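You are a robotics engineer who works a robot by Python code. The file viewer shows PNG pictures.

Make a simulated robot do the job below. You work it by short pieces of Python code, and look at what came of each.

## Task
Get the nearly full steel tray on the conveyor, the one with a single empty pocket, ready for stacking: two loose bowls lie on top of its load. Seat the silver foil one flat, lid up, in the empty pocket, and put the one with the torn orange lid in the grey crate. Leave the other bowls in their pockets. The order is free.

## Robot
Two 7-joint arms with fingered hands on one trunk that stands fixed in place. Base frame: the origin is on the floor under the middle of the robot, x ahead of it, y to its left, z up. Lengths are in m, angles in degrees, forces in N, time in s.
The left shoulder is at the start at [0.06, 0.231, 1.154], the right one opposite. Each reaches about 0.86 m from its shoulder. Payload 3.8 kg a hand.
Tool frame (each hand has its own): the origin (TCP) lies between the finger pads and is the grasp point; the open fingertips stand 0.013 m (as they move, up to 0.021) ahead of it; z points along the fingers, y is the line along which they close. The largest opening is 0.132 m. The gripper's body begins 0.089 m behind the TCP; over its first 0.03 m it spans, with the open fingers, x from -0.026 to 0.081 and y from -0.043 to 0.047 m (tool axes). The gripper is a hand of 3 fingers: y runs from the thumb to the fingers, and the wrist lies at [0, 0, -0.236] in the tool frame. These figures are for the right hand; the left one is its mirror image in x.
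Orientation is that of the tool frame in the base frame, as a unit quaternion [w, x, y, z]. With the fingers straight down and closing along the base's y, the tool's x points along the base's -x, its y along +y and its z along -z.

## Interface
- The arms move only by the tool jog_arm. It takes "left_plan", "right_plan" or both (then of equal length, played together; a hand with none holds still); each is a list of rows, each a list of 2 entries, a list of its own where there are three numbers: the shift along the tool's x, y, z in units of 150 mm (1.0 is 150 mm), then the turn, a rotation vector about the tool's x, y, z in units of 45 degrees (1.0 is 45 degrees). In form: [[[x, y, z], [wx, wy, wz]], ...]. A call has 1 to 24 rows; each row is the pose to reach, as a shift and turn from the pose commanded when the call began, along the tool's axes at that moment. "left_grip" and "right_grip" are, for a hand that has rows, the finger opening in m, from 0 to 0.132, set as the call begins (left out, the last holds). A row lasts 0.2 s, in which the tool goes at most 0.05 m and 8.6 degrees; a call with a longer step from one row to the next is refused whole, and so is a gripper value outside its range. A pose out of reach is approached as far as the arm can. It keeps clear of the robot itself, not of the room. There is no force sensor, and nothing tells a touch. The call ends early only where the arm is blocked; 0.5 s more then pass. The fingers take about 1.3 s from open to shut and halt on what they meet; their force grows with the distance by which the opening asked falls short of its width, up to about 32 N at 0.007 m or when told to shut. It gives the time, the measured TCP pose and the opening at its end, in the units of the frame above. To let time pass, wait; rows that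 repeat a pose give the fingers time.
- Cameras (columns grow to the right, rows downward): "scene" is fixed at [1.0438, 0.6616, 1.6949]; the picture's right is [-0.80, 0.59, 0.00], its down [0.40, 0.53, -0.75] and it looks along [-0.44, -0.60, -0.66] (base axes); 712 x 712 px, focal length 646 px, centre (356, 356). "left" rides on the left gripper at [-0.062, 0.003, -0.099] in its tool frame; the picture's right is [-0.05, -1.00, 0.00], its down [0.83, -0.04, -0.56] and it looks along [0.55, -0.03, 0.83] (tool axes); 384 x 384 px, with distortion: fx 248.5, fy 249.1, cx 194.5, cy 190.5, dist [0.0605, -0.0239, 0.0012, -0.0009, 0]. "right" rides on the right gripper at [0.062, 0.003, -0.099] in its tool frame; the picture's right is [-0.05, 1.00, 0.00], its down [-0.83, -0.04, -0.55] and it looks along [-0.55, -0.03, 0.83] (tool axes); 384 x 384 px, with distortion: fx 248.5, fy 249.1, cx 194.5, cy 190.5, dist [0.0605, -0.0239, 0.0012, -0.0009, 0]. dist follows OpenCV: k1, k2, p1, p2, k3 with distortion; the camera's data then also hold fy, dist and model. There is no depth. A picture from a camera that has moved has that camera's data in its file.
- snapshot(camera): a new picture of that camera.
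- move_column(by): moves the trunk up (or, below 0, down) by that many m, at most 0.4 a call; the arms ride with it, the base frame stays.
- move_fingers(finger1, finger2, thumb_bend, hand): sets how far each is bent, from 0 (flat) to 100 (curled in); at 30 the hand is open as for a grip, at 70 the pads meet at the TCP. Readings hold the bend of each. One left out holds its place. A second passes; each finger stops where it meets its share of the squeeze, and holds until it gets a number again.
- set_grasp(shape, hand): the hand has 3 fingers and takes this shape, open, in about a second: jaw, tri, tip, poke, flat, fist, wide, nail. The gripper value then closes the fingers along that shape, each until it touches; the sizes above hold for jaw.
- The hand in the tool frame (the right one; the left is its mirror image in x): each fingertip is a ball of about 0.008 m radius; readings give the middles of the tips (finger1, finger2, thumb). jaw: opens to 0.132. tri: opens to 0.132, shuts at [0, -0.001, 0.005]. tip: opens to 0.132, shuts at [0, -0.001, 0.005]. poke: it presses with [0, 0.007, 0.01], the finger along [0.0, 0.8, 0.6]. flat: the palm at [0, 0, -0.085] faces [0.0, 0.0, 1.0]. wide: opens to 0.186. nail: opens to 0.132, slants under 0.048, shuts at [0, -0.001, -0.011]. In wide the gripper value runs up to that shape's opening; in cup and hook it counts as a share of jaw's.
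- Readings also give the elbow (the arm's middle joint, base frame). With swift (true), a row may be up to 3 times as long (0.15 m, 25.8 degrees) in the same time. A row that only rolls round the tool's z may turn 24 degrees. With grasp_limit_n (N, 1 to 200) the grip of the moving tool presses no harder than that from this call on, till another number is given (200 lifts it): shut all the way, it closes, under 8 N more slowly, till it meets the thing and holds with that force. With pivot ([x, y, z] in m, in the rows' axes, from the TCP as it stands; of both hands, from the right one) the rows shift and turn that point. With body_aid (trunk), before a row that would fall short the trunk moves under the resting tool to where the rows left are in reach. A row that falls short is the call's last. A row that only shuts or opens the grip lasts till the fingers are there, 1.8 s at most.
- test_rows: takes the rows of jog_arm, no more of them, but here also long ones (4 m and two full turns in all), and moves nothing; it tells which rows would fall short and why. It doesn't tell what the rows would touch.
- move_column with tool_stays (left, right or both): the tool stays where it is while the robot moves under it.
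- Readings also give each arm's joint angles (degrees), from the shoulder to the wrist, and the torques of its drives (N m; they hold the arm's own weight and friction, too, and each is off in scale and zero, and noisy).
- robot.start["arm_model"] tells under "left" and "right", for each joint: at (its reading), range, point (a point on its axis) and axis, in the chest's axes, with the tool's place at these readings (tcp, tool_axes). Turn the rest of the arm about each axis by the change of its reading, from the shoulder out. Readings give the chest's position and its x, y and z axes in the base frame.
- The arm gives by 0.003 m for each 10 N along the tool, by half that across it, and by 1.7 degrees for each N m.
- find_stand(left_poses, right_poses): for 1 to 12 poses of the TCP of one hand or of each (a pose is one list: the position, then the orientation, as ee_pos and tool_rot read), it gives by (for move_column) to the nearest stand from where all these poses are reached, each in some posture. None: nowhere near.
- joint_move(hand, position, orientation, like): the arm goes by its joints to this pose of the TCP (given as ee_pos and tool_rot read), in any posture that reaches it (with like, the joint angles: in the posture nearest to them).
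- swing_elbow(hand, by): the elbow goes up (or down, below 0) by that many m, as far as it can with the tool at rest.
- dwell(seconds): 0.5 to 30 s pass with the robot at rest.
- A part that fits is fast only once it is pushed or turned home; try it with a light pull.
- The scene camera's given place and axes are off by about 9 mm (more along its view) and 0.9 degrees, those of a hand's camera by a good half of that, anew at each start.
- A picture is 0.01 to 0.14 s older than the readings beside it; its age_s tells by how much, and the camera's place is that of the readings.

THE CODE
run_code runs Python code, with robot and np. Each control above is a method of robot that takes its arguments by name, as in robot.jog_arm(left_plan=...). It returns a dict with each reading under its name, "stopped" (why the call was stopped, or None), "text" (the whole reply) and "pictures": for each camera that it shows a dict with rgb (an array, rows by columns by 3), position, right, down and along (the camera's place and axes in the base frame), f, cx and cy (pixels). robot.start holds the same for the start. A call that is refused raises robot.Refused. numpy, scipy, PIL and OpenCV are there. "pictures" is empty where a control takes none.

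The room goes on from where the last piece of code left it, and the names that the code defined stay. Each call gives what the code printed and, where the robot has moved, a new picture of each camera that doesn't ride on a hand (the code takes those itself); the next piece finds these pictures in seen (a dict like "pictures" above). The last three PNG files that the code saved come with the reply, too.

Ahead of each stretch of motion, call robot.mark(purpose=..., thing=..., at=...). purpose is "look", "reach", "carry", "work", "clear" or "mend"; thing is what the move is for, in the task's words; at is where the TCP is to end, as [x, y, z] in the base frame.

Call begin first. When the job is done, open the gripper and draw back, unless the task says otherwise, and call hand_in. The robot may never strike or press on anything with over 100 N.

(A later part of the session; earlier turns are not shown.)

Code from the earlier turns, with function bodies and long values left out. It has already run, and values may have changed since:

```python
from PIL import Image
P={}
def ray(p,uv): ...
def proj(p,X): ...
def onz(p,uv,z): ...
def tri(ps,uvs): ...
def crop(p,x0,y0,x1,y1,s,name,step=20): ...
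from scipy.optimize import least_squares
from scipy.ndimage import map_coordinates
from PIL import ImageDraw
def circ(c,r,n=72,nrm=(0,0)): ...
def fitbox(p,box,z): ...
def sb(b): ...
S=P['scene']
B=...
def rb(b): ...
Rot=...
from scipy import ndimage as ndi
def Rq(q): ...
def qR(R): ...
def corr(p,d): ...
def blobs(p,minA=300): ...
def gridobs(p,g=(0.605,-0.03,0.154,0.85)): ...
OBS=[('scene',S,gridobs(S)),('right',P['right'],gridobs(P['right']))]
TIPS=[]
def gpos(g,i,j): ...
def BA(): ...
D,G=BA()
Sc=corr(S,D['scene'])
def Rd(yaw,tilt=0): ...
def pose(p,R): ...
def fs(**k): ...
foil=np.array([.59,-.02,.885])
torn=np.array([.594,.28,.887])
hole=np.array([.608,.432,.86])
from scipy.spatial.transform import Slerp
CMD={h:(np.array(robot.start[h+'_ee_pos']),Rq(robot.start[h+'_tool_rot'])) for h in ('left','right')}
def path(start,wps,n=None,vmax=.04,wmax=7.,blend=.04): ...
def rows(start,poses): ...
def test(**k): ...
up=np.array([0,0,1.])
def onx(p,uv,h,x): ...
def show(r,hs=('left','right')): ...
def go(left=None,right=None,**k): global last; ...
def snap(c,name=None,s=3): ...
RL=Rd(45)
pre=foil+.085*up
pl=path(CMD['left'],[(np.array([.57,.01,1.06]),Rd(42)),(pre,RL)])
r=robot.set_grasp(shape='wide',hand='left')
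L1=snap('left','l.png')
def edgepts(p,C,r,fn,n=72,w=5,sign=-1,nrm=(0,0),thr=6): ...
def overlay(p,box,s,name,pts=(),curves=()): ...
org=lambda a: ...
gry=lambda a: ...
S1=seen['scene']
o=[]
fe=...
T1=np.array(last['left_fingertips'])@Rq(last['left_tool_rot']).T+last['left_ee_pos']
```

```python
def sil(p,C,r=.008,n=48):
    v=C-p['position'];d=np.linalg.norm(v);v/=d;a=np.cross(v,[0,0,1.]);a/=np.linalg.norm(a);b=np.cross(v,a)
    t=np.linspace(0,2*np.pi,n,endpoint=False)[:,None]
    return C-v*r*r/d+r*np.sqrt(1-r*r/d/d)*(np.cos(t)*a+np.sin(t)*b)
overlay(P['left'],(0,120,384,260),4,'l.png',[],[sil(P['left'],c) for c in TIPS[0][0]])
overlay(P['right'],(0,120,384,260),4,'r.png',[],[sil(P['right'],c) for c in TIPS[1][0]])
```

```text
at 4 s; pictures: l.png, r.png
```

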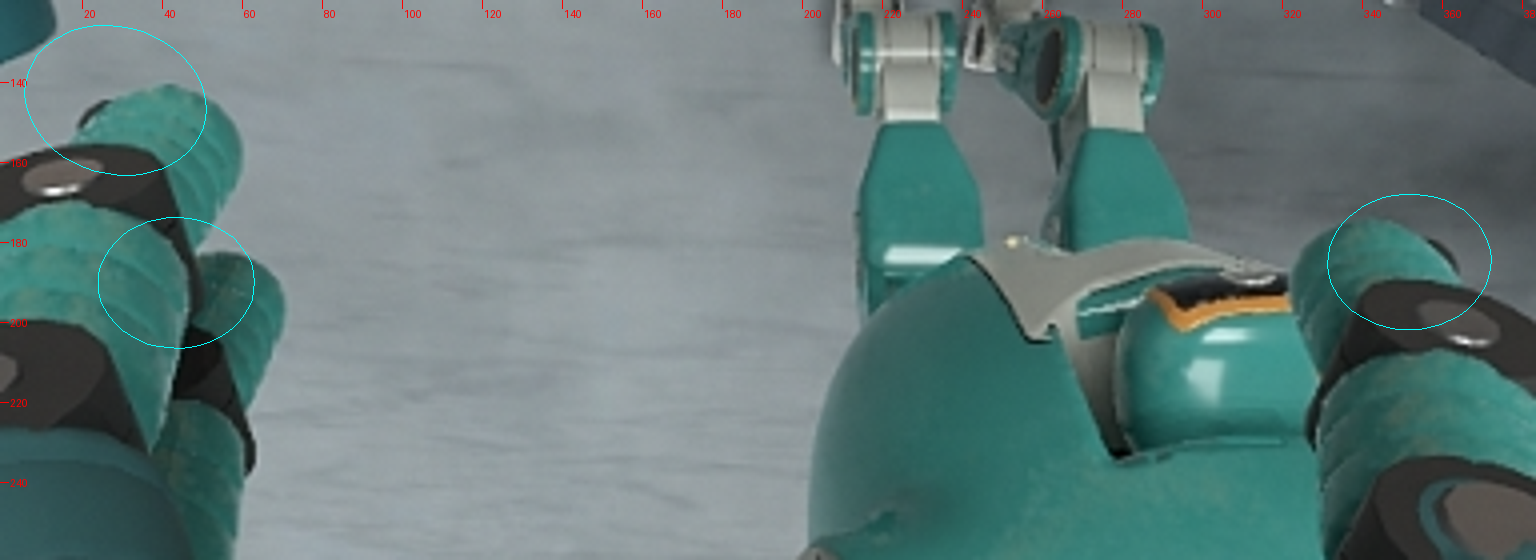

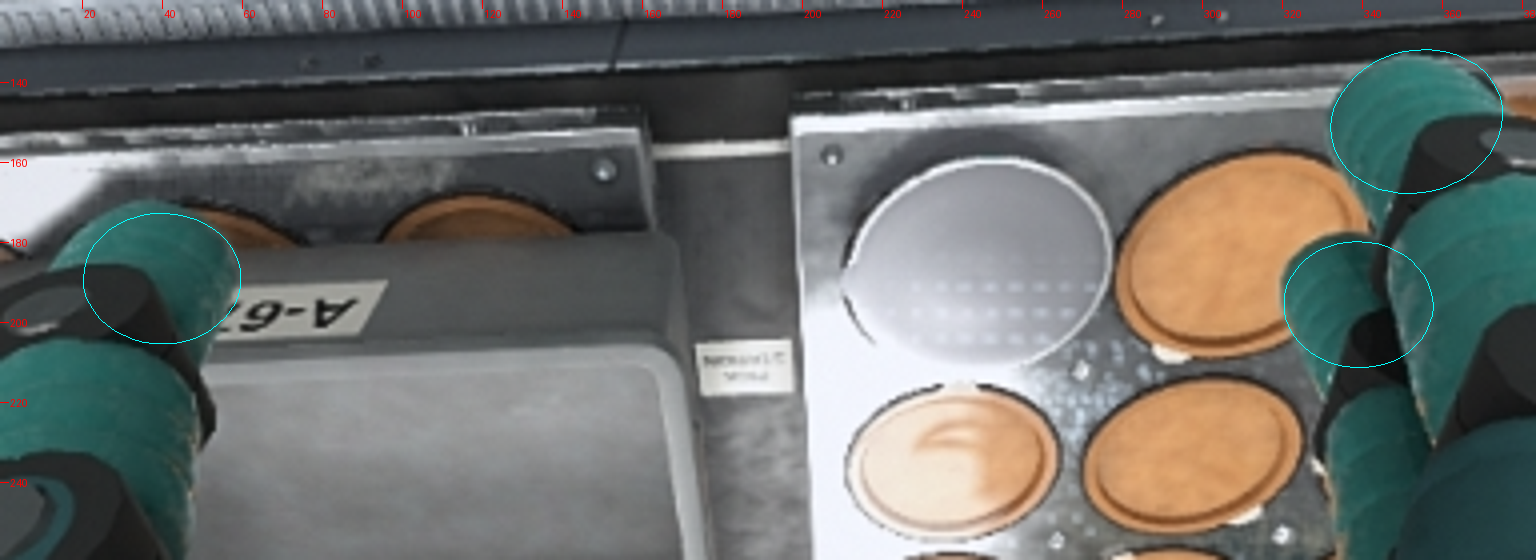

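```python
TIPS.append((T1,np.array([(385.5,355),(387.5,345.5),(266.3,340.3)])))
NOM={'left':np.array([[-.012,.074,.005],[.012,.074,.005],[0,-.075,.004]]),'right':np.array([[.012,.074,.005],[-.012,.074,.005],[0,-.075,.004]])}
HT=[]
for h,uv in [('left',[(38.7,158.2),(52.3,197.9),(341.2,190)]),('right',[(353.5,151),(338.4,193.3),(39,186)])]:
    HT.append((h,P[h],NOM[h]@Rq(robot.start[h+'_tool_rot']).T+robot.start[h+'_ee_pos'],np.array(uv)))
def bc(q,C):
    uv=proj(q,sil(q,C,n=24)); return (uv.min(0)+uv.max(0))/2
def BA(x0=None):
    def f(x):
        D={'scene':x[0:6],'right':x[6:12],'left':x[12:18]}; g=x[18:]
        r=[x[0:3]/[.006,.006,.009],x[3:6]/.012,x[6:9]/.005,x[9:12]/.007,x[12:15]/.005,x[15:18]/.007]
        for n,p,o in OBS:
            q=corr(p,D[n])
            for i,j,c in o:
                if len(c)==0: continue
                C=gpos(g,i,j); X=onz(q,c,g[2]); dist=np.linalg.norm(C-q['position'])
                r.append((np.linalg.norm(X[:,:2]-C[:2],axis=1)-g[6])/dist*p['f']/2.0)
        q=corr(S,D['scene'])
        for T,uv in TIPS: r.append((proj(q,T)-uv).ravel()/0.8)
        for h,p,T,uv in HT:
            q=corr(p,D[h]); r.append((np.array([bc(q,c) for c in T])-uv).ravel()/1.5)
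        return np.concatenate(r)
    s=least_squares(f,np.r_[np.zeros(18),G] if x0 is None else x0,loss='soft_l1',x_scale=.01)
    x=s.x; sd=np.sqrt(np.diag(np.linalg.inv(s.jac.T@s.jac)))
    print('grid',x[18:].round(4),'sd',sd[18:].round(4)); print(x[:18].reshape(3,6).round(4)); print('rms',s.fun.std(),s.fun[-30:].round(1))
    return {'scene':x[0:6],'right':x[6:12],'left':x[12:18]},x[18:]
OBS.append(('left',L1,o)); D,G=BA()
for it in range(1):
    q=corr(L1,D['left']); o=[]
    for i,j in [(0,1),(1,0),(0,0)]:
        e=edgepts(q,gpos(G,i,j),G[6],org,n=120,w=4,thr=12)
        if (i,j)==(0,0): e=e[(e[:,1]<100)&(e[:,0]>180)]
        o.append((i,j,e))
    OBS[-1]=('left',L1,o); D,G=BA()
Sc=corr(S,D['scene']);Rc=corr(P['right'],D['right']);L1c=corr(L1,D['left'])
def fitrim(views,x0,tilt=True,r=None):
    def f(x):
        out=[]
        n=np.array([-x[4],-x[5],1.]);n/=np.linalg.norm(n)
        for p,e in views:
            d=ray(p,e); X=p['position']+d*(((x[:3]-p['position'])@n)/(d@n))[:,None]
            out.append((np.linalg.norm(X-x[:3],axis=1)-x[3])/np.linalg.norm(x[:3]-p['position'])*p['f'])
        out.append(x[4:6]*(1 if tilt else 1e4)); out.append([0 if r is None else (x[3]-r)*1e5])
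        return np.concatenate(out)
    s=least_squares(f,np.r_[x0,.07,0,0],loss='soft_l1',f_scale=.5,x_scale=.01); print(s.x.round(4),'rms',s.fun.std().round(2)); return s.x
fs_=np.array([(181,440),(200,370),(260,290),(560,177),(700,188),(830,232),(930,315),(975,420),(955,520),(880,620),(760,695),(570,732),(420,712),(290,650),(205,550)])/10+[270,345]-.5
fr_=np.array([(540,196),(450,218),(385,280),(620,215),(680,270),(692,315),(660,395),(600,445),(375,405)])/5+[140,120]-.5
fitrim([(L1c,fe),(Sc,fs_),(Rc,fr_)],foil,False); xf=fitrim([(L1c,fe),(Sc,fs_),(Rc,fr_)],foil)
fitrim([(L1c,fe)],foil,True,.070)
overlay(L1c,(0,0,384,230),4,'l.png',[e for i,j,e in o]+[fe],[circ(gpos(G,i,j),G[6]) for i,j,e in o]+[circ(xf[:3],xf[3],nrm=xf[4:])])
for k,b in B.items():
    for z in (G[2]-.003,G[2],G[2]+.025,G[2]+.03):
        print(k,round(z,3),*fitbox(Sc,sb(b),z))
for j in range(5): print(j,gpos(G,0,j))
```

```text
grid [ 0.6071 -0.0222  0.8577 -0.0037  0.1519  0.1517  0.0675] sd [0.0008 0.0011 0.0014 0.0032 0.0004 0.0005 0.0002]
[[ 0.0004  0.0077  0.0011  0.0013  0.0097  0.0193]
 [ 0.      0.0001 -0.0005 -0.0071  0.0019  0.0004]
 [-0.0005 -0.0043 -0.0088 -0.007   0.0047  0.0054]]
rms 0.2992960873752853 [-0.5  0.5 -1.   0.6  2.  -0.6  0.3 -0.4 -0.4 -0.4 -0.4 -1.1 -0.1  0.
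 -0.5  0.4  0.2 -1.4 -0.4 -1.7 -0.1 -0.3  0.1  0.3 -0.2 -1.4  0.  -0.5
  0.1  1. ]
grid [ 0.6066 -0.0223  0.8576 -0.0041  0.1521  0.1518  0.0674] sd [0.0007 0.001  0.0013 0.0032 0.0004 0.0004 0.0002]
[[ 0.0002  0.0073  0.0014  0.001   0.01    0.0193]
 [ 0.0001  0.0001 -0.0005 -0.007   0.0014  0.0003]
 [-0.0004 -0.0041 -0.0089 -0.0051  0.0043  0.0049]]
rms 0.2987258582301431 [-0.4  0.6 -0.9  0.7  2.  -0.5  0.2 -0.4 -0.5 -0.4 -0.5 -1.2 -0.1  0.1
 -0.5  0.4  0.1 -1.4 -0.4 -1.6 -0.1 -0.2 -0.1  0.5 -0.2 -1.3  0.1 -0.4
  0.1  1. ]
[ 0.5896 -0.0207  0.8827  0.0708 -0.     -0.    ] rms 0.62
[ 5.896e-01 -2.070e-02  8.827e-01  7.080e-02 -6.800e-03 -5.000e-04] rms 0.6
[ 0.5908 -0.0201  0.8847  0.07   -0.0452 -0.0077] rms 0.64
torn 0.855 [0.5753 0.2659 0.0725] [-0.19  0.24  0.19 -0.22]
torn 0.858 [0.577  0.2673 0.0722] [-0.19  0.24  0.19 -0.22]
torn 0.883 [0.5911 0.2793 0.0701] [-0.19  0.24  0.19 -0.22]
torn 0.888 [0.5939 0.2817 0.0696] [-0.19  0.24  0.19 -0.22]
foil 0.855 [ 0.5737 -0.0437  0.0729] [-0.02  0.04  0.02 -0.03]
foil 0.858 [ 0.5754 -0.0412  0.0727] [-0.02  0.04  0.02 -0.03]
foil 0.883 [ 0.5895 -0.02    0.0705] [-0.02  0.04  0.02 -0.03]
foil 0.888 [ 0.5924 -0.0157  0.0701] [-0.02  0.04  0.02 -0.03]
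hole 0.855 [0.6078 0.4337 0.0634] [ 0.27 -0.31 -0.27  0.28]
hole 0.858 [0.6094 0.4345 0.0632] [ 0.27 -0.31 -0.27  0.28]
hole 0.883 [0.6225 0.4415 0.0613] [ 0.27 -0.31 -0.27  0.28]
hole 0.888 [0.6251 0.4428 0.0609] [ 0.27 -0.31 -0.27  0.28]
b01 0.855 [0.6064 0.1281 0.0703] [-0.11  0.15  0.11 -0.14]
b01 0.858 [0.608  0.1301 0.07  ] [-0.11  0.15  0.11 -0.14]
b01 0.883 [0.6212 0.1462 0.0679] [-0.11  0.15  0.11 -0.14]
b01 0.888 [0.6238 0.1494 0.0675] [-0.11  0.15  0.11 -0.14]
b12 0.855 [0.7591 0.2799 0.0702] [-0.34  0.39  0.34 -0.35]
b12 0.858 [0.7601 0.2813 0.0699] [-0.34  0.39  0.34 -0.35]
b12 0.883 [0.7687 0.2928 0.0678] [-0.34  0.39  0.34 -0.35]
b12 0.888 [0.7704 0.2951 0.0674] [-0.34  0.39  0.34 -0.35]
0 [ 0.60656612 -0.0223469   0.85758918]
1 [0.60718635 0.12940616 0.85758918]
2 [0.60780658 0.28115922 0.85758918]
3 [0.60842681 0.43291228 0.85758918]
4 [0.60904704 0.58466533 0.85758918]
at 4 s; pictures: l.png
```

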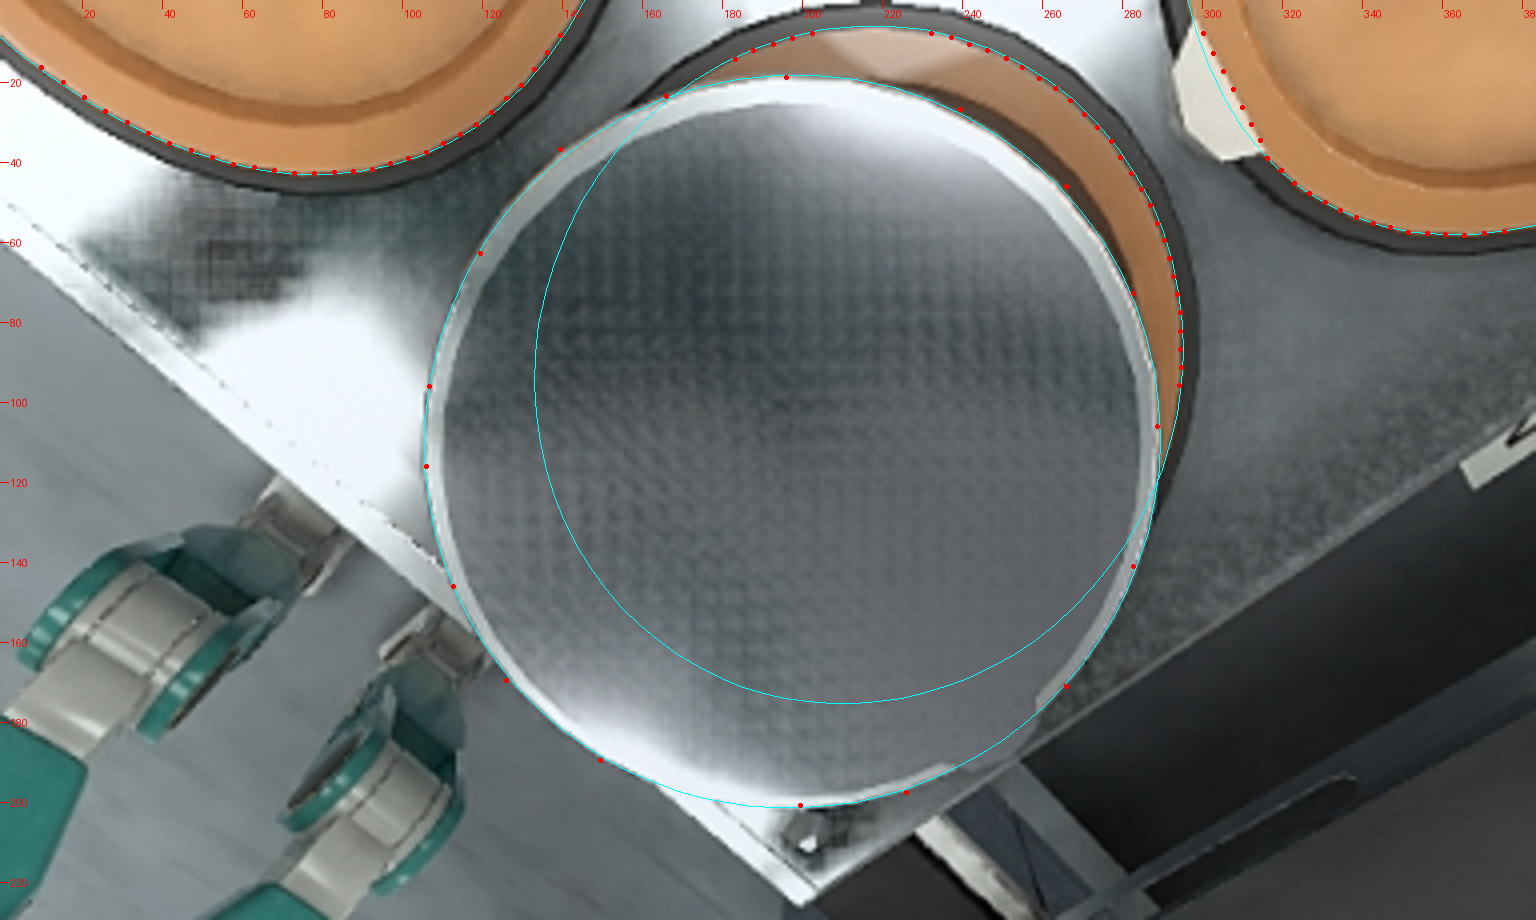

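```python
gf=np.array([.5906,-.0209,.881])
robot.mark(purpose='reach',thing='silver foil bowl',at=gf.tolist())
go(left=path(CMD['left'],[(gf,RL)],n=5),left_grip=.166)
go(left=[CMD['left']],left_grip=0.0,grasp_limit_n=14)
L2=snap('left','l.png')
S2=snap('scene'); crop(S2,250,320,410,450,8,'s.png',10)
```

```text
t 5.6 stopped None chest [0.0257, 0.0001, 1.1227]
left [0.5888, -0.0222, 0.8812] cmd [ 0.5906 -0.0209  0.881 ] rot err [-0.1 -0.1  0.3] w 0.1667 wide [14.0, 14.0, 1.0] 
  tips [[-0.0128, 0.0911, -0.0059], [0.0118, 0.0908, -0.0068], [0.0001, -0.0918, -0.0072]] 
  q [125.0, 21.7, -111.2, 54.3, -55.6, 70.9, 3.9] elbow [0.382, 0.1794, 1.1986] 
  tq [19.46, 5.92, 4.29, -2.95, -0.08, -0.13, 0.04]
t 7.3 stopped None chest [0.0256, 0.0002, 1.1227]
left [0.5899, -0.0208, 0.881] cmd [ 0.5906 -0.0209  0.881 ] rot err [-0.1 -0.   0.3] w 0.1381 wide [28.0, 28.0, 29.0] 
  tips [[-0.0118, 0.0769, 0.0046], [0.0123, 0.076, 0.0043], [0.0004, -0.0777, 0.0018]] 
  q [125.1, 21.7, -111.2, 54.4, -55.6, 70.9, 3.9] elbow [0.3828, 0.1767, 1.1994] 
  tq [18.52, 5.05, 3.75, -3.37, -0.04, 0.0, 0.03]
at 7 s; pictures: scene, l.png, s.png
```

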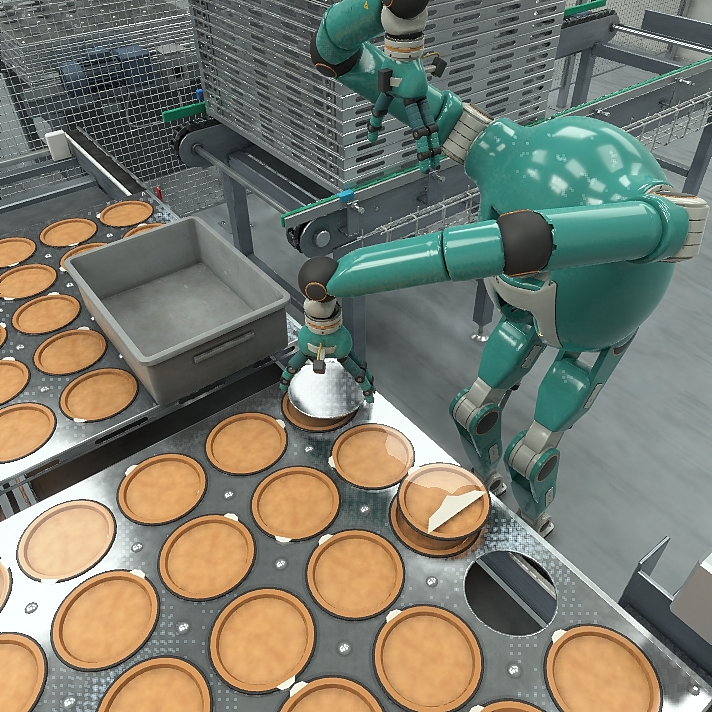

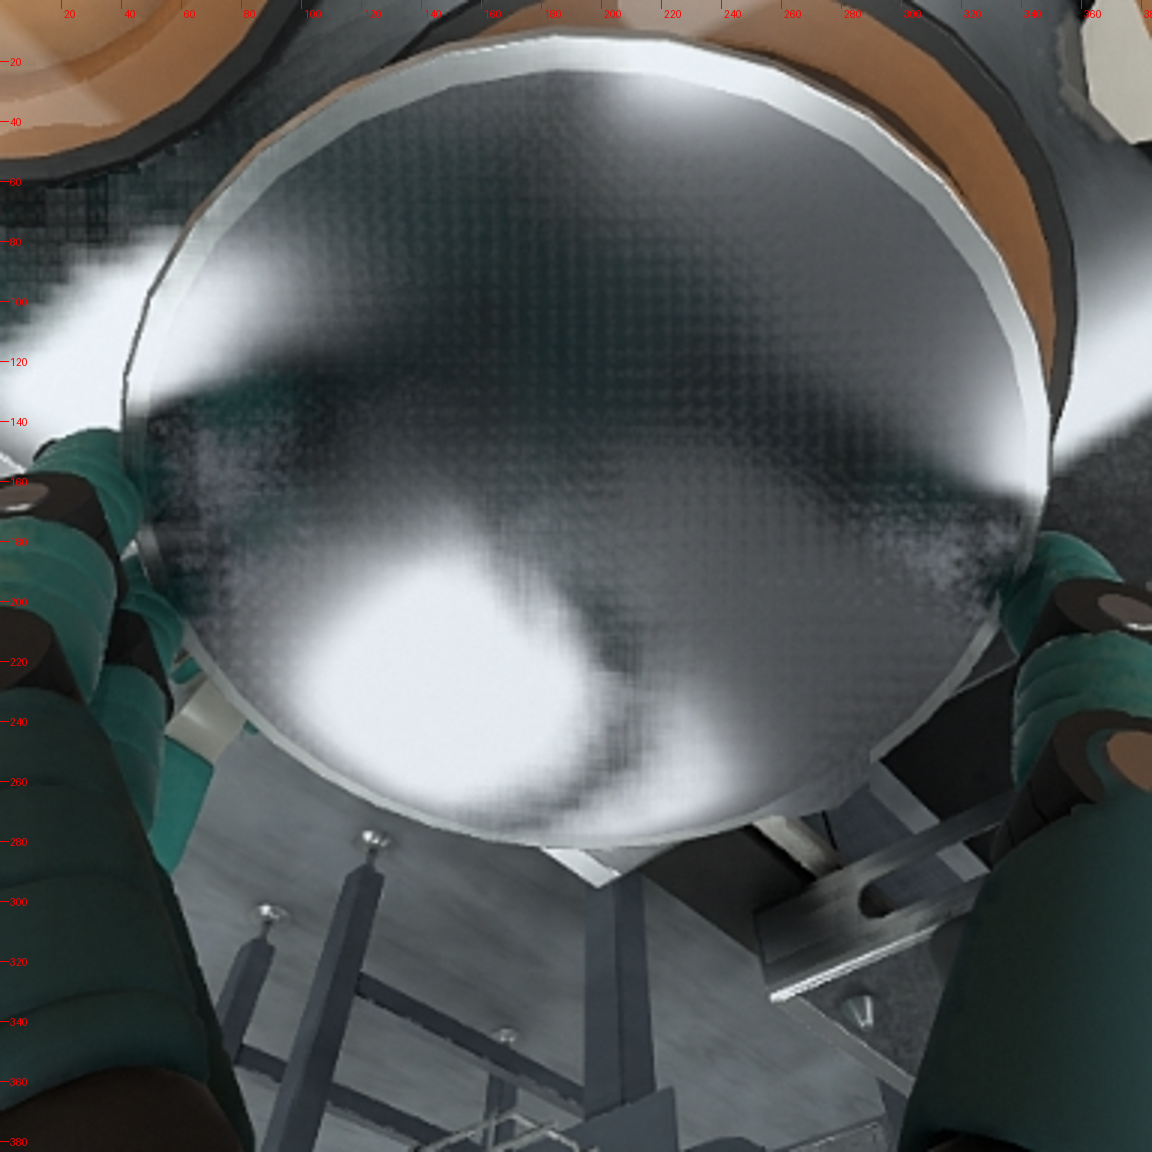

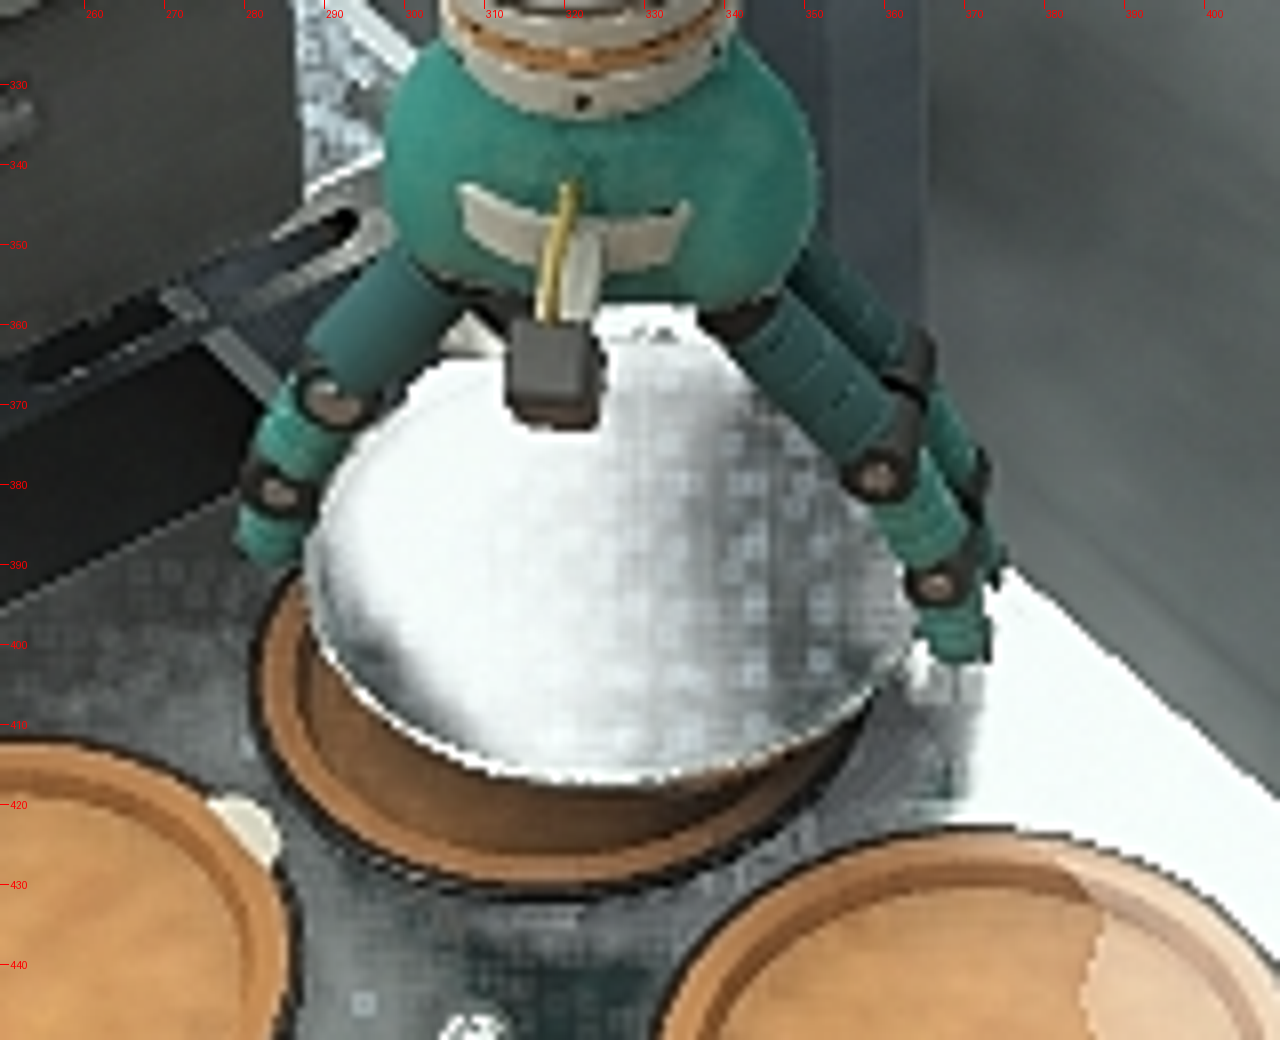

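```python
ph=np.array([.6090,.4333,.8665])
robot.mark(purpose='carry',thing='silver foil bowl',at=ph.tolist())
go(left=path(CMD['left'],[(gf+[0,0,.025],RL),(gf+[.001,.015,.06],RL)],n=5,blend=.015))
L3=snap('left','l.png')
```

```text
t 9.0 stopped None chest [0.0241, -0.0007, 1.1261]
left [0.591, -0.0073, 0.9409] cmd [ 0.5916 -0.0059  0.941 ] rot err [-0.1 -0.  -0. ] w 0.1043 wide [39.0, 39.0, 39.0] 
  tips [[-0.0116, 0.0588, 0.0051], [0.0114, 0.0602, 0.0066], [-0.0006, -0.0575, 0.0043]] 
  q [129.6, 25.2, -111.4, 55.7, -52.3, 74.9, 2.4] elbow [0.374, 0.1898, 1.2403] 
  tq [19.35, 5.71, 3.96, -3.2, -0.07, 0.05, 0.1]
at 9 s; pictures: scene, l.png
```

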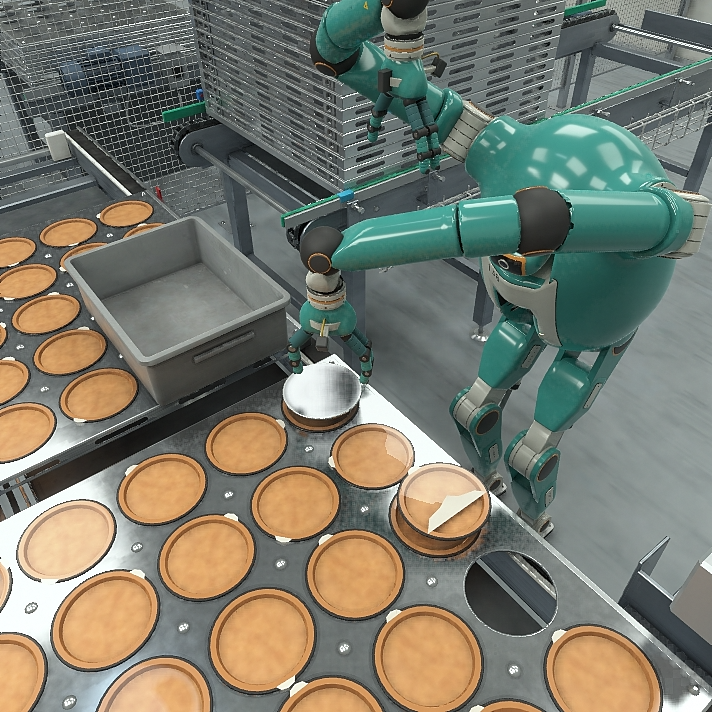

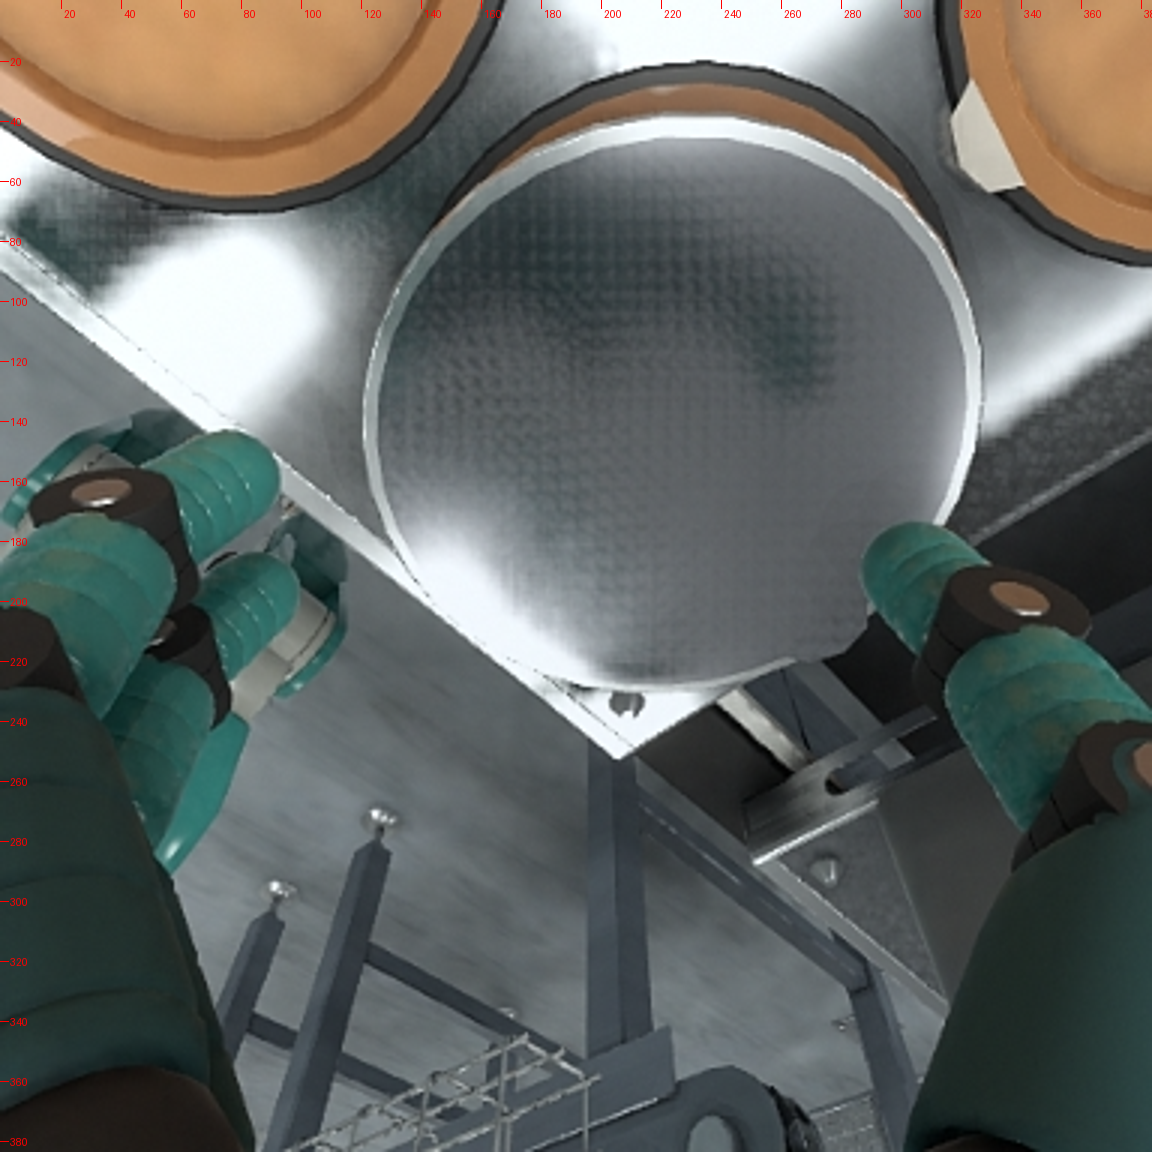

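```python
print(last['text'])
r=robot.snapshot(camera='left'); print(r['text']); L4=r['pictures']['left']
S3=snap('scene'); crop(S3,250,320,410,450,8,'s.png',10)
L3c=corr(L3,D['left'])
fe3=np.array([(690,115),(580,130),(480,185),(410,265),(368,370),(364,450),(390,545),(640,690),(740,677),(955,510),(984,400),(965,295),(900,195),(800,133)])/3-.5
xf=fitrim([(L3c,fe3)],foil,True,.0706); xf=fitrim([(L3c,fe3)],foil,False,.0706)
L2c=corr(L2,D['left'])
fe2=np.array([(560,36),(665,38),(780,66),(870,117),(945,180),(1030,320),(1053,430),(1047,500),(965,680),(690,843),(590,848),(400,812),(290,750),(200,660),(122,420),(125,375),(148,292),(190,220),(255,150),(350,85),(460,50)])/3-.5
x2=fitrim([(L2c,fe2)],foil,True,.0706)
```

```text
t: 9.0
left_ee_pos: [0.591, -0.0073, 0.9409]
left_tool_rot: [0.0, -0.383, 0.924, 0.001]
left_gripper_width: 0.1043
left_shape: wide
left_bend: [39.0, 39.0, 39.0]
left_fingertips: [[-0.0116, 0.0588, 0.0051], [0.0114, 0.0602, 0.0066], [-0.0006, -0.0575, 0.0043]]
left_joint angles: [129.6, 25.2, -111.4, 55.7, -52.3, 74.9, 2.4]
left_joint torques: [19.35, 5.71, 3.96, -3.2, -0.07, 0.05, 0.1]
left_elbow: [0.374, 0.1898, 1.2403]
right_ee_pos: [0.3526, -0.1192, 1.2291]
right_tool_rot: [0.0, 0.0, 1.0, -0.001]
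right_gripper_width: 0.1319
right_shape: jaw
right_bend: [30.0, 30.0, 30.0]
right_fingertips: [[0.0124, 0.0736, 0.0051], [-0.0126, 0.0738, 0.0049], [0.0001, -0.0746, 0.0041]]
right_joint angles: [137.1, 61.9, -59.4, 100.4, 130.0, -115.3, -6.7]
right_joint torques: [11.81, 2.3, 4.35, -3.84, 0.19, -0.26, 0.04]
right_elbow: [0.2985, -0.3776, 1.3229]
left joints allow a turn about the tool's z of: [180.0, -180.0]
trunk travel left (down, up): [-0.423, 0.058]
chest position: [0.0241, -0.0007, 1.1261]
chest axes: [[0.9381, 0.0, -0.3465], [0.0, 1.0, 0.0], [0.3465, 0.0, 0.9381]]
taken
[ 5.995e-01 -2.480e-02  8.836e-01  7.060e-02  2.040e-02 -3.000e-04] rms 0.49
[ 0.5998 -0.0249  0.883   0.0706  0.      0.    ] rms 0.59
[ 0.5901 -0.0213  0.8847  0.0706  0.0168 -0.0247] rms 0.6
at 11 s; pictures: s.png
```

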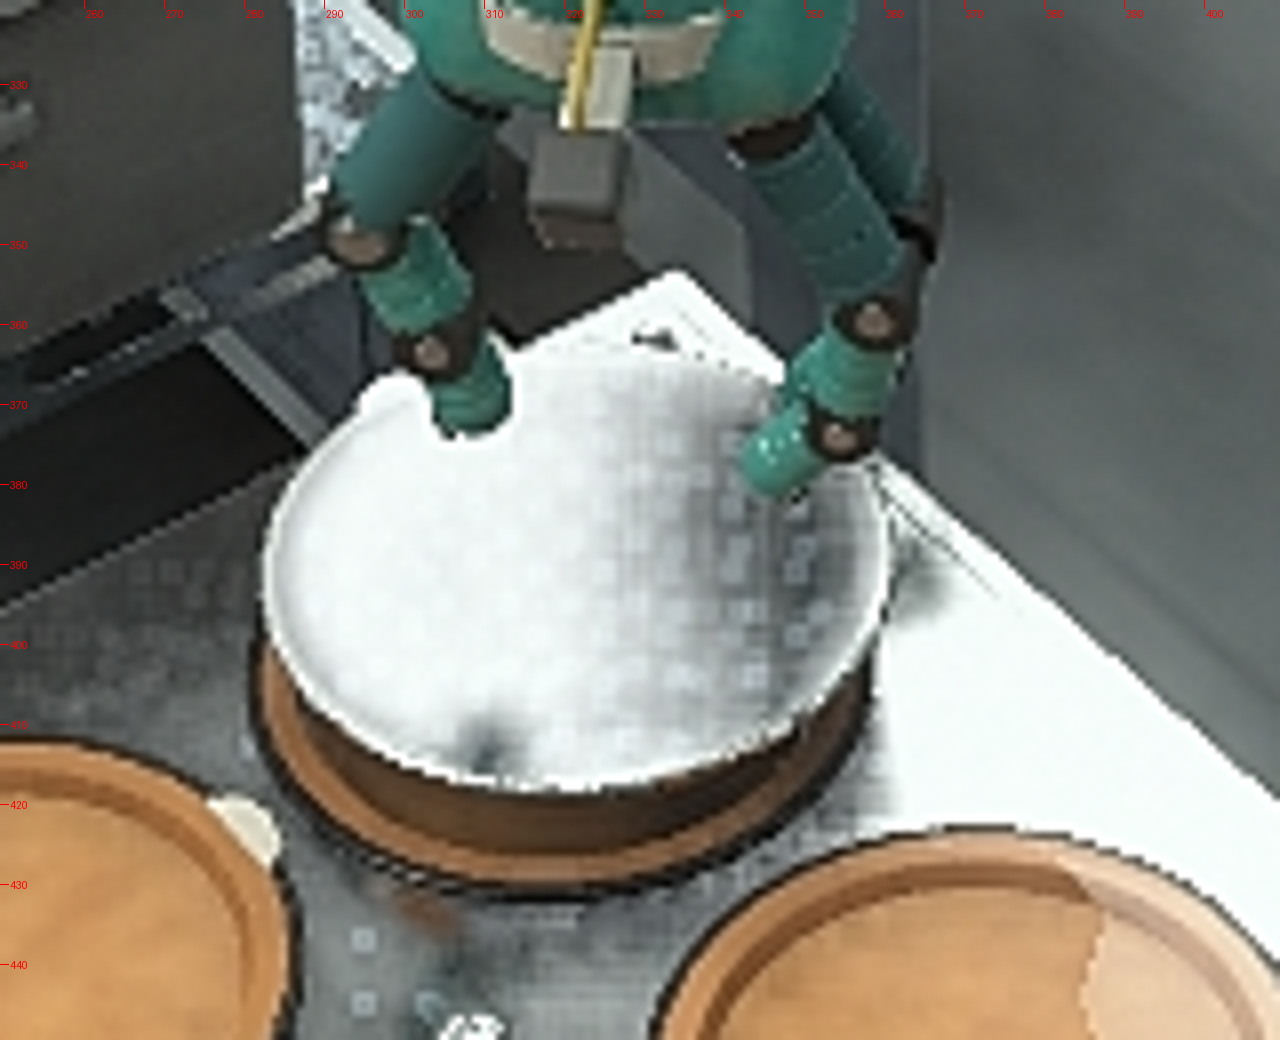

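```python
def toolpt(p,uv,x,h='left'):
    # p: uncorrected picture; tool pose from the nominal mount
    A=np.stack([p['right'],p['down'],p['along']],1); A0=np.stack([P[h]['right'],P[h]['down'],P[h]['along']],1)
    Rs=Rq(robot.start[h+'_tool_rot']); M=Rs.T@A0; t=Rs.T@(P[h]['position']-robot.start[h+'_ee_pos'])
    R=A@np.linalg.inv(M); p0=p['position']-R@t
    q=corr(p,D[h]); o=R.T@(q['position']-p0); d=R.T@ray(q,uv)[0]; return (o+d*(x-o[0])/d[0]).round(4)
for nm,p,f,t in [('start',P['left'],(62/4-.5,120+178/4-.5),(1458/4-.5,120+325/4-.5)),('grasp',L2,(18/3-.5,497/3-.5),(1132/3-.5,610/3-.5)),('L3',L3,(100/3-.5,492/3-.5),(1020/3-.5,598/3-.5))]:
    for w in (.009,.010,.011): print(nm,w,toolpt(p,f,-.012-w),toolpt(p,t,-w))
im=Image.new('RGB',(1600,1200))
im.paste(crop(L2,0,120,100,270,8,None),(0,0)); im.paste(crop(L2,284,120,384,270,8,None),(800,0)); im.save('l.png')
crop(L4,0,0,384,384,3,'l2.png')
```

```text
start 0.009 [-0.021   0.0677 -0.0194] [-0.009  -0.071  -0.0172]
start 0.01 [-0.022   0.0664 -0.0212] [-0.01   -0.0697 -0.0186]
start 0.011 [-0.023   0.0651 -0.0229] [-0.011  -0.0685 -0.0201]
grasp 0.009 [-0.021   0.0703 -0.0206] [-0.009  -0.0756 -0.0183]
grasp 0.01 [-0.022   0.0689 -0.0223] [-0.01   -0.0743 -0.0197]
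grasp 0.011 [-0.023   0.0676 -0.0241] [-0.011  -0.073  -0.0212]
L3 0.009 [-0.021   0.062  -0.0185] [-0.009  -0.0611 -0.0165]
L3 0.01 [-0.022   0.0608 -0.0202] [-0.01  -0.06  -0.018]
L3 0.011 [-0.023   0.0596 -0.022 ] [-0.011  -0.0589 -0.0194]
at 11 s; pictures: l.png, l2.png
```

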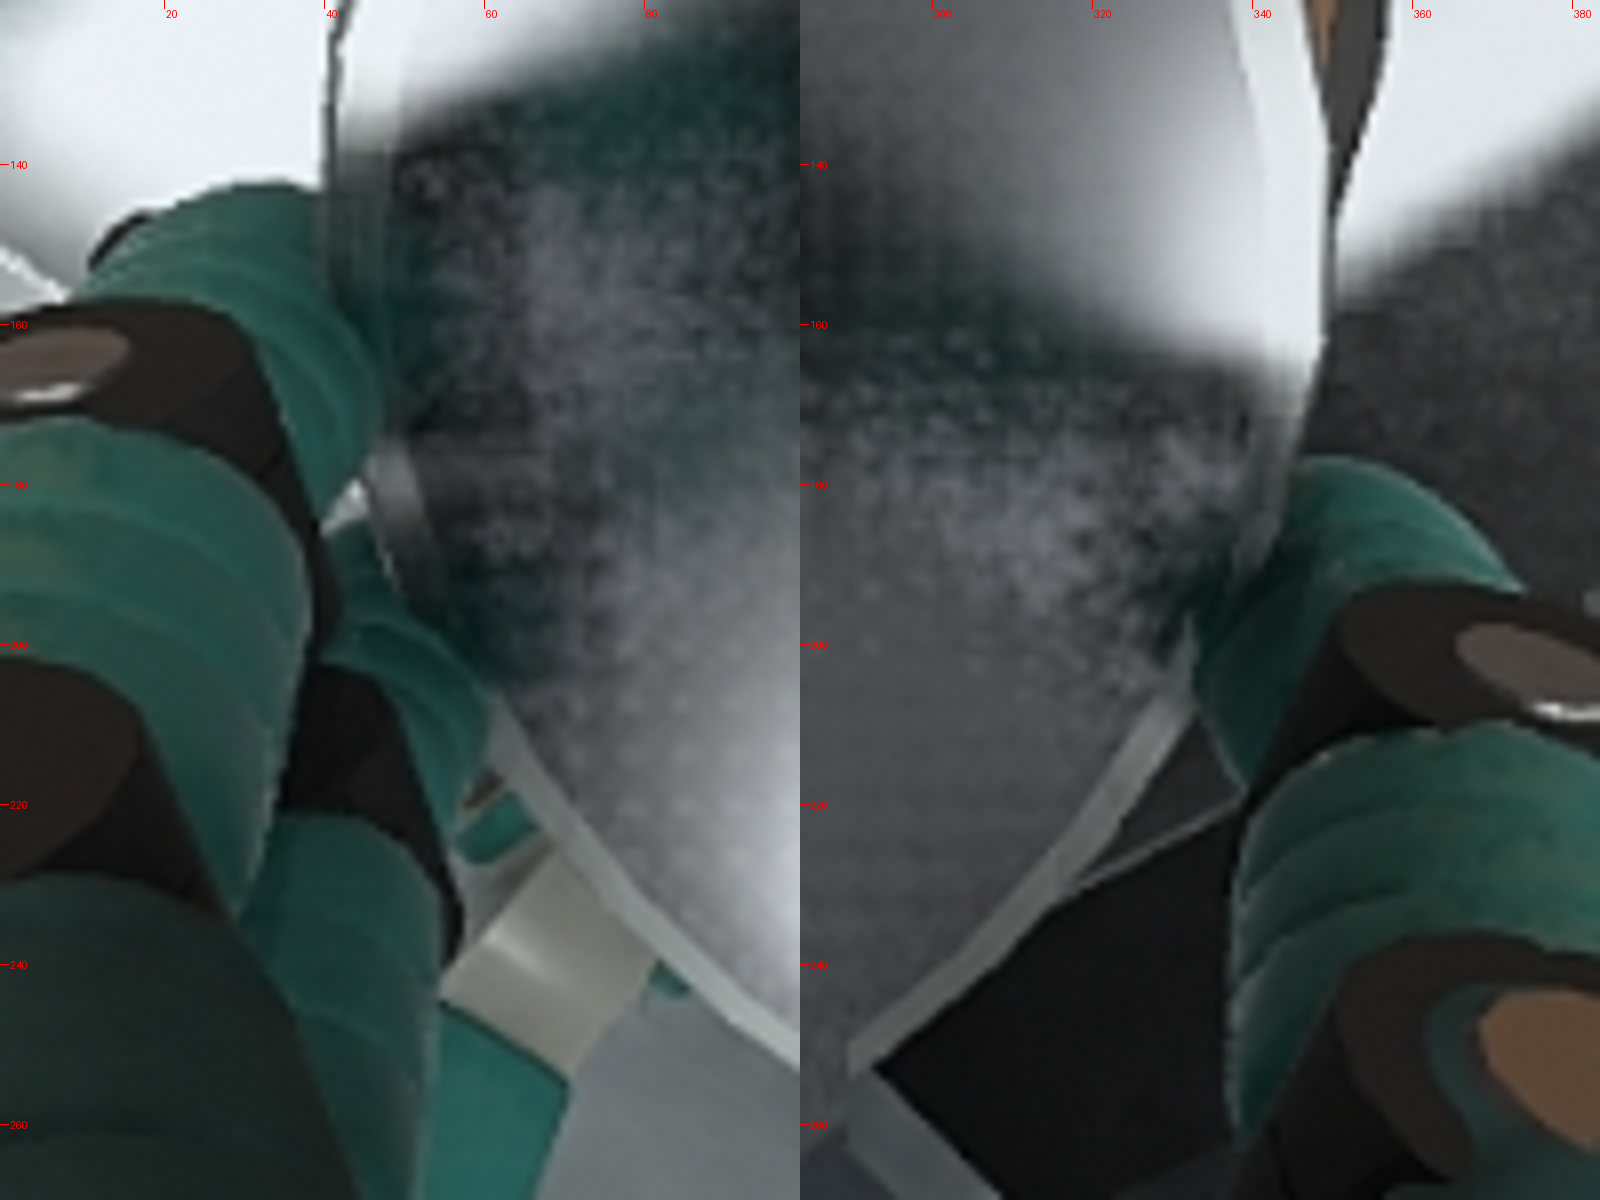

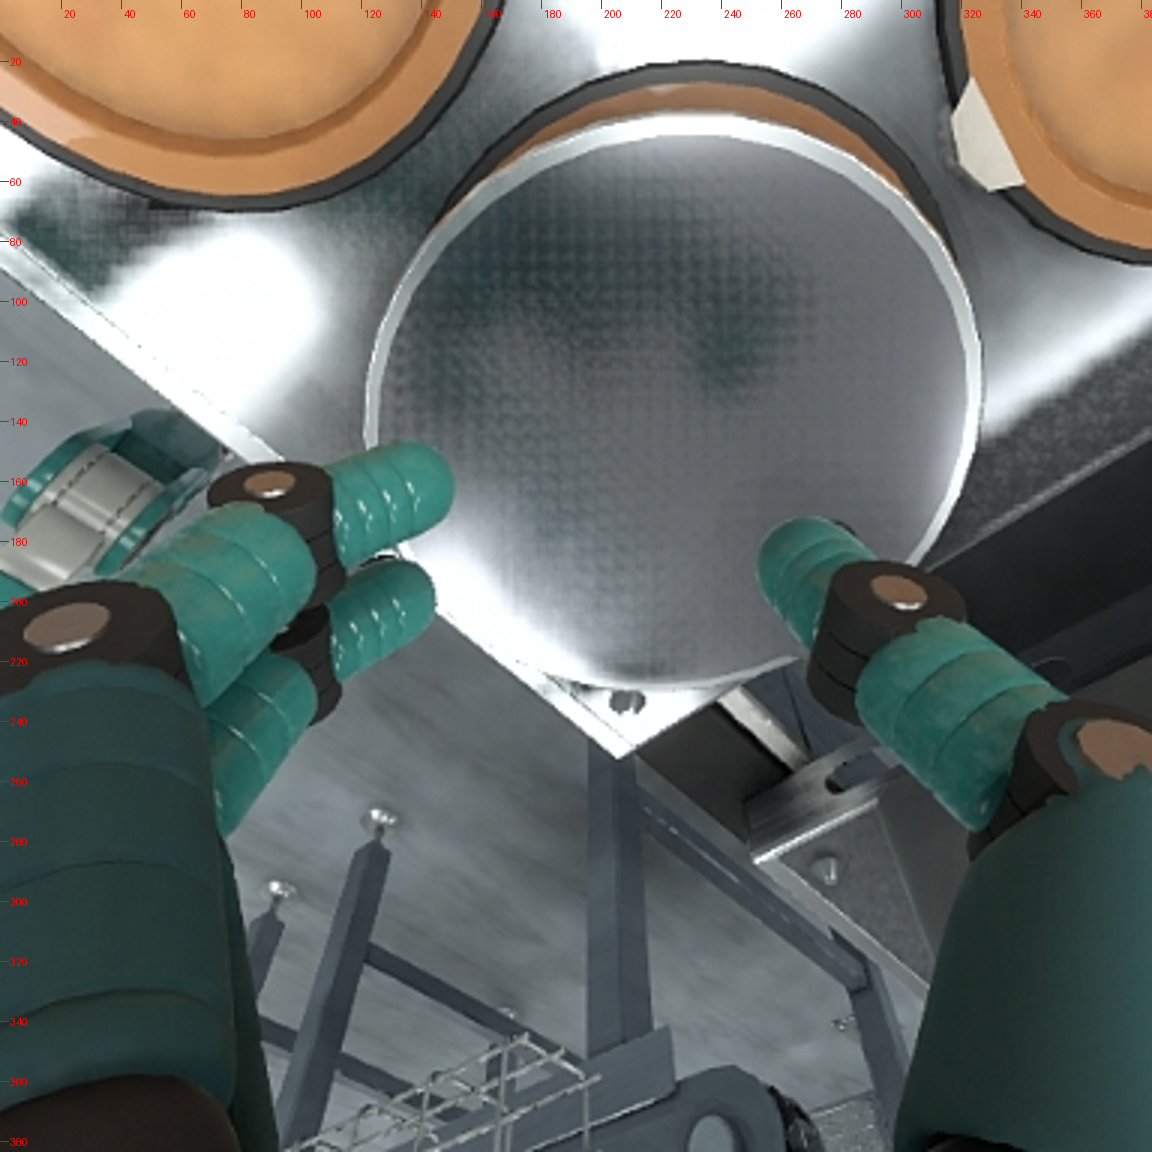

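```python
gf=np.array([.6006,-.0247,.875])
robot.mark(purpose='mend',thing='silver foil bowl',at=gf.tolist())
r=go(left=path(CMD['left'],[(gf+[0,0,.035],RL)],n=6),left_grip=.166,grasp_limit_n=200)
assert r['left_gripper_width']>.16
go(left=path(CMD['left'],[(gf,RL)],n=3))
go(left=[CMD['left']],left_grip=0.0)
L5=snap('left','l.png')
S5=snap('scene'); crop(S5,250,320,410,450,8,'s.png',10)
```

```text
t 12.7 stopped None chest [0.0238, -0.0008, 1.1261]
left [0.6004, -0.0253, 0.9104] cmd [ 0.6006 -0.0247  0.91  ] rot err [-0.1 -0.  -0. ] w 0.1651 wide [14.0, 14.0, 3.0] 
  tips [[-0.0118, 0.0908, -0.006], [0.0123, 0.0917, -0.0047], [-0.0002, -0.0921, -0.0059]] 
  q [125.8, 19.5, -111.2, 47.8, -52.9, 74.9, 0.7] elbow [0.3774, 0.1674, 1.207] 
  tq [19.69, 6.06, 3.58, -3.1, -0.13, -0.12, 0.07]
t 13.7 stopped None chest [0.0237, -0.0007, 1.1262]
left [0.5997, -0.025, 0.8774] cmd [ 0.6006 -0.0247  0.875 ] rot err [-0.1  0.1 -0.1] w 0.165 wide [14.0, 14.0, 3.0] 
  tips [[-0.0118, 0.0908, -0.006], [0.0127, 0.0908, -0.0065], [-0.0002, -0.0921, -0.0059]] 
  q [122.8, 18.4, -111.9, 47.4, -54.3, 72.1, 0.9] elbow [0.3802, 0.1682, 1.1902] 
  tq [19.33, 4.81, 3.75, -3.53, -0.07, -0.03, 0.03]
t 15.2 stopped None chest [0.0244, -0.001, 1.127]
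left [0.6005, -0.0262, 0.8786] cmd [ 0.6006 -0.0247  0.875 ] rot err [ 0.  -0.1 -0. ] w 0.14 wide [29.0, 28.0, 27.0] 
  tips [[-0.0131, 0.0755, 0.004], [0.0117, 0.0767, 0.0027], [0.0002, -0.0767, 0.0031]] 
  q [122.8, 18.4, -111.8, 47.5, -54.3, 72.1, 0.9] elbow [0.3802, 0.1682, 1.1902] 
  tq [17.51, 5.96, 3.12, -2.89, -0.15, 0.05, 0.11]
at 15 s; pictures: scene, l.png, s.png
```

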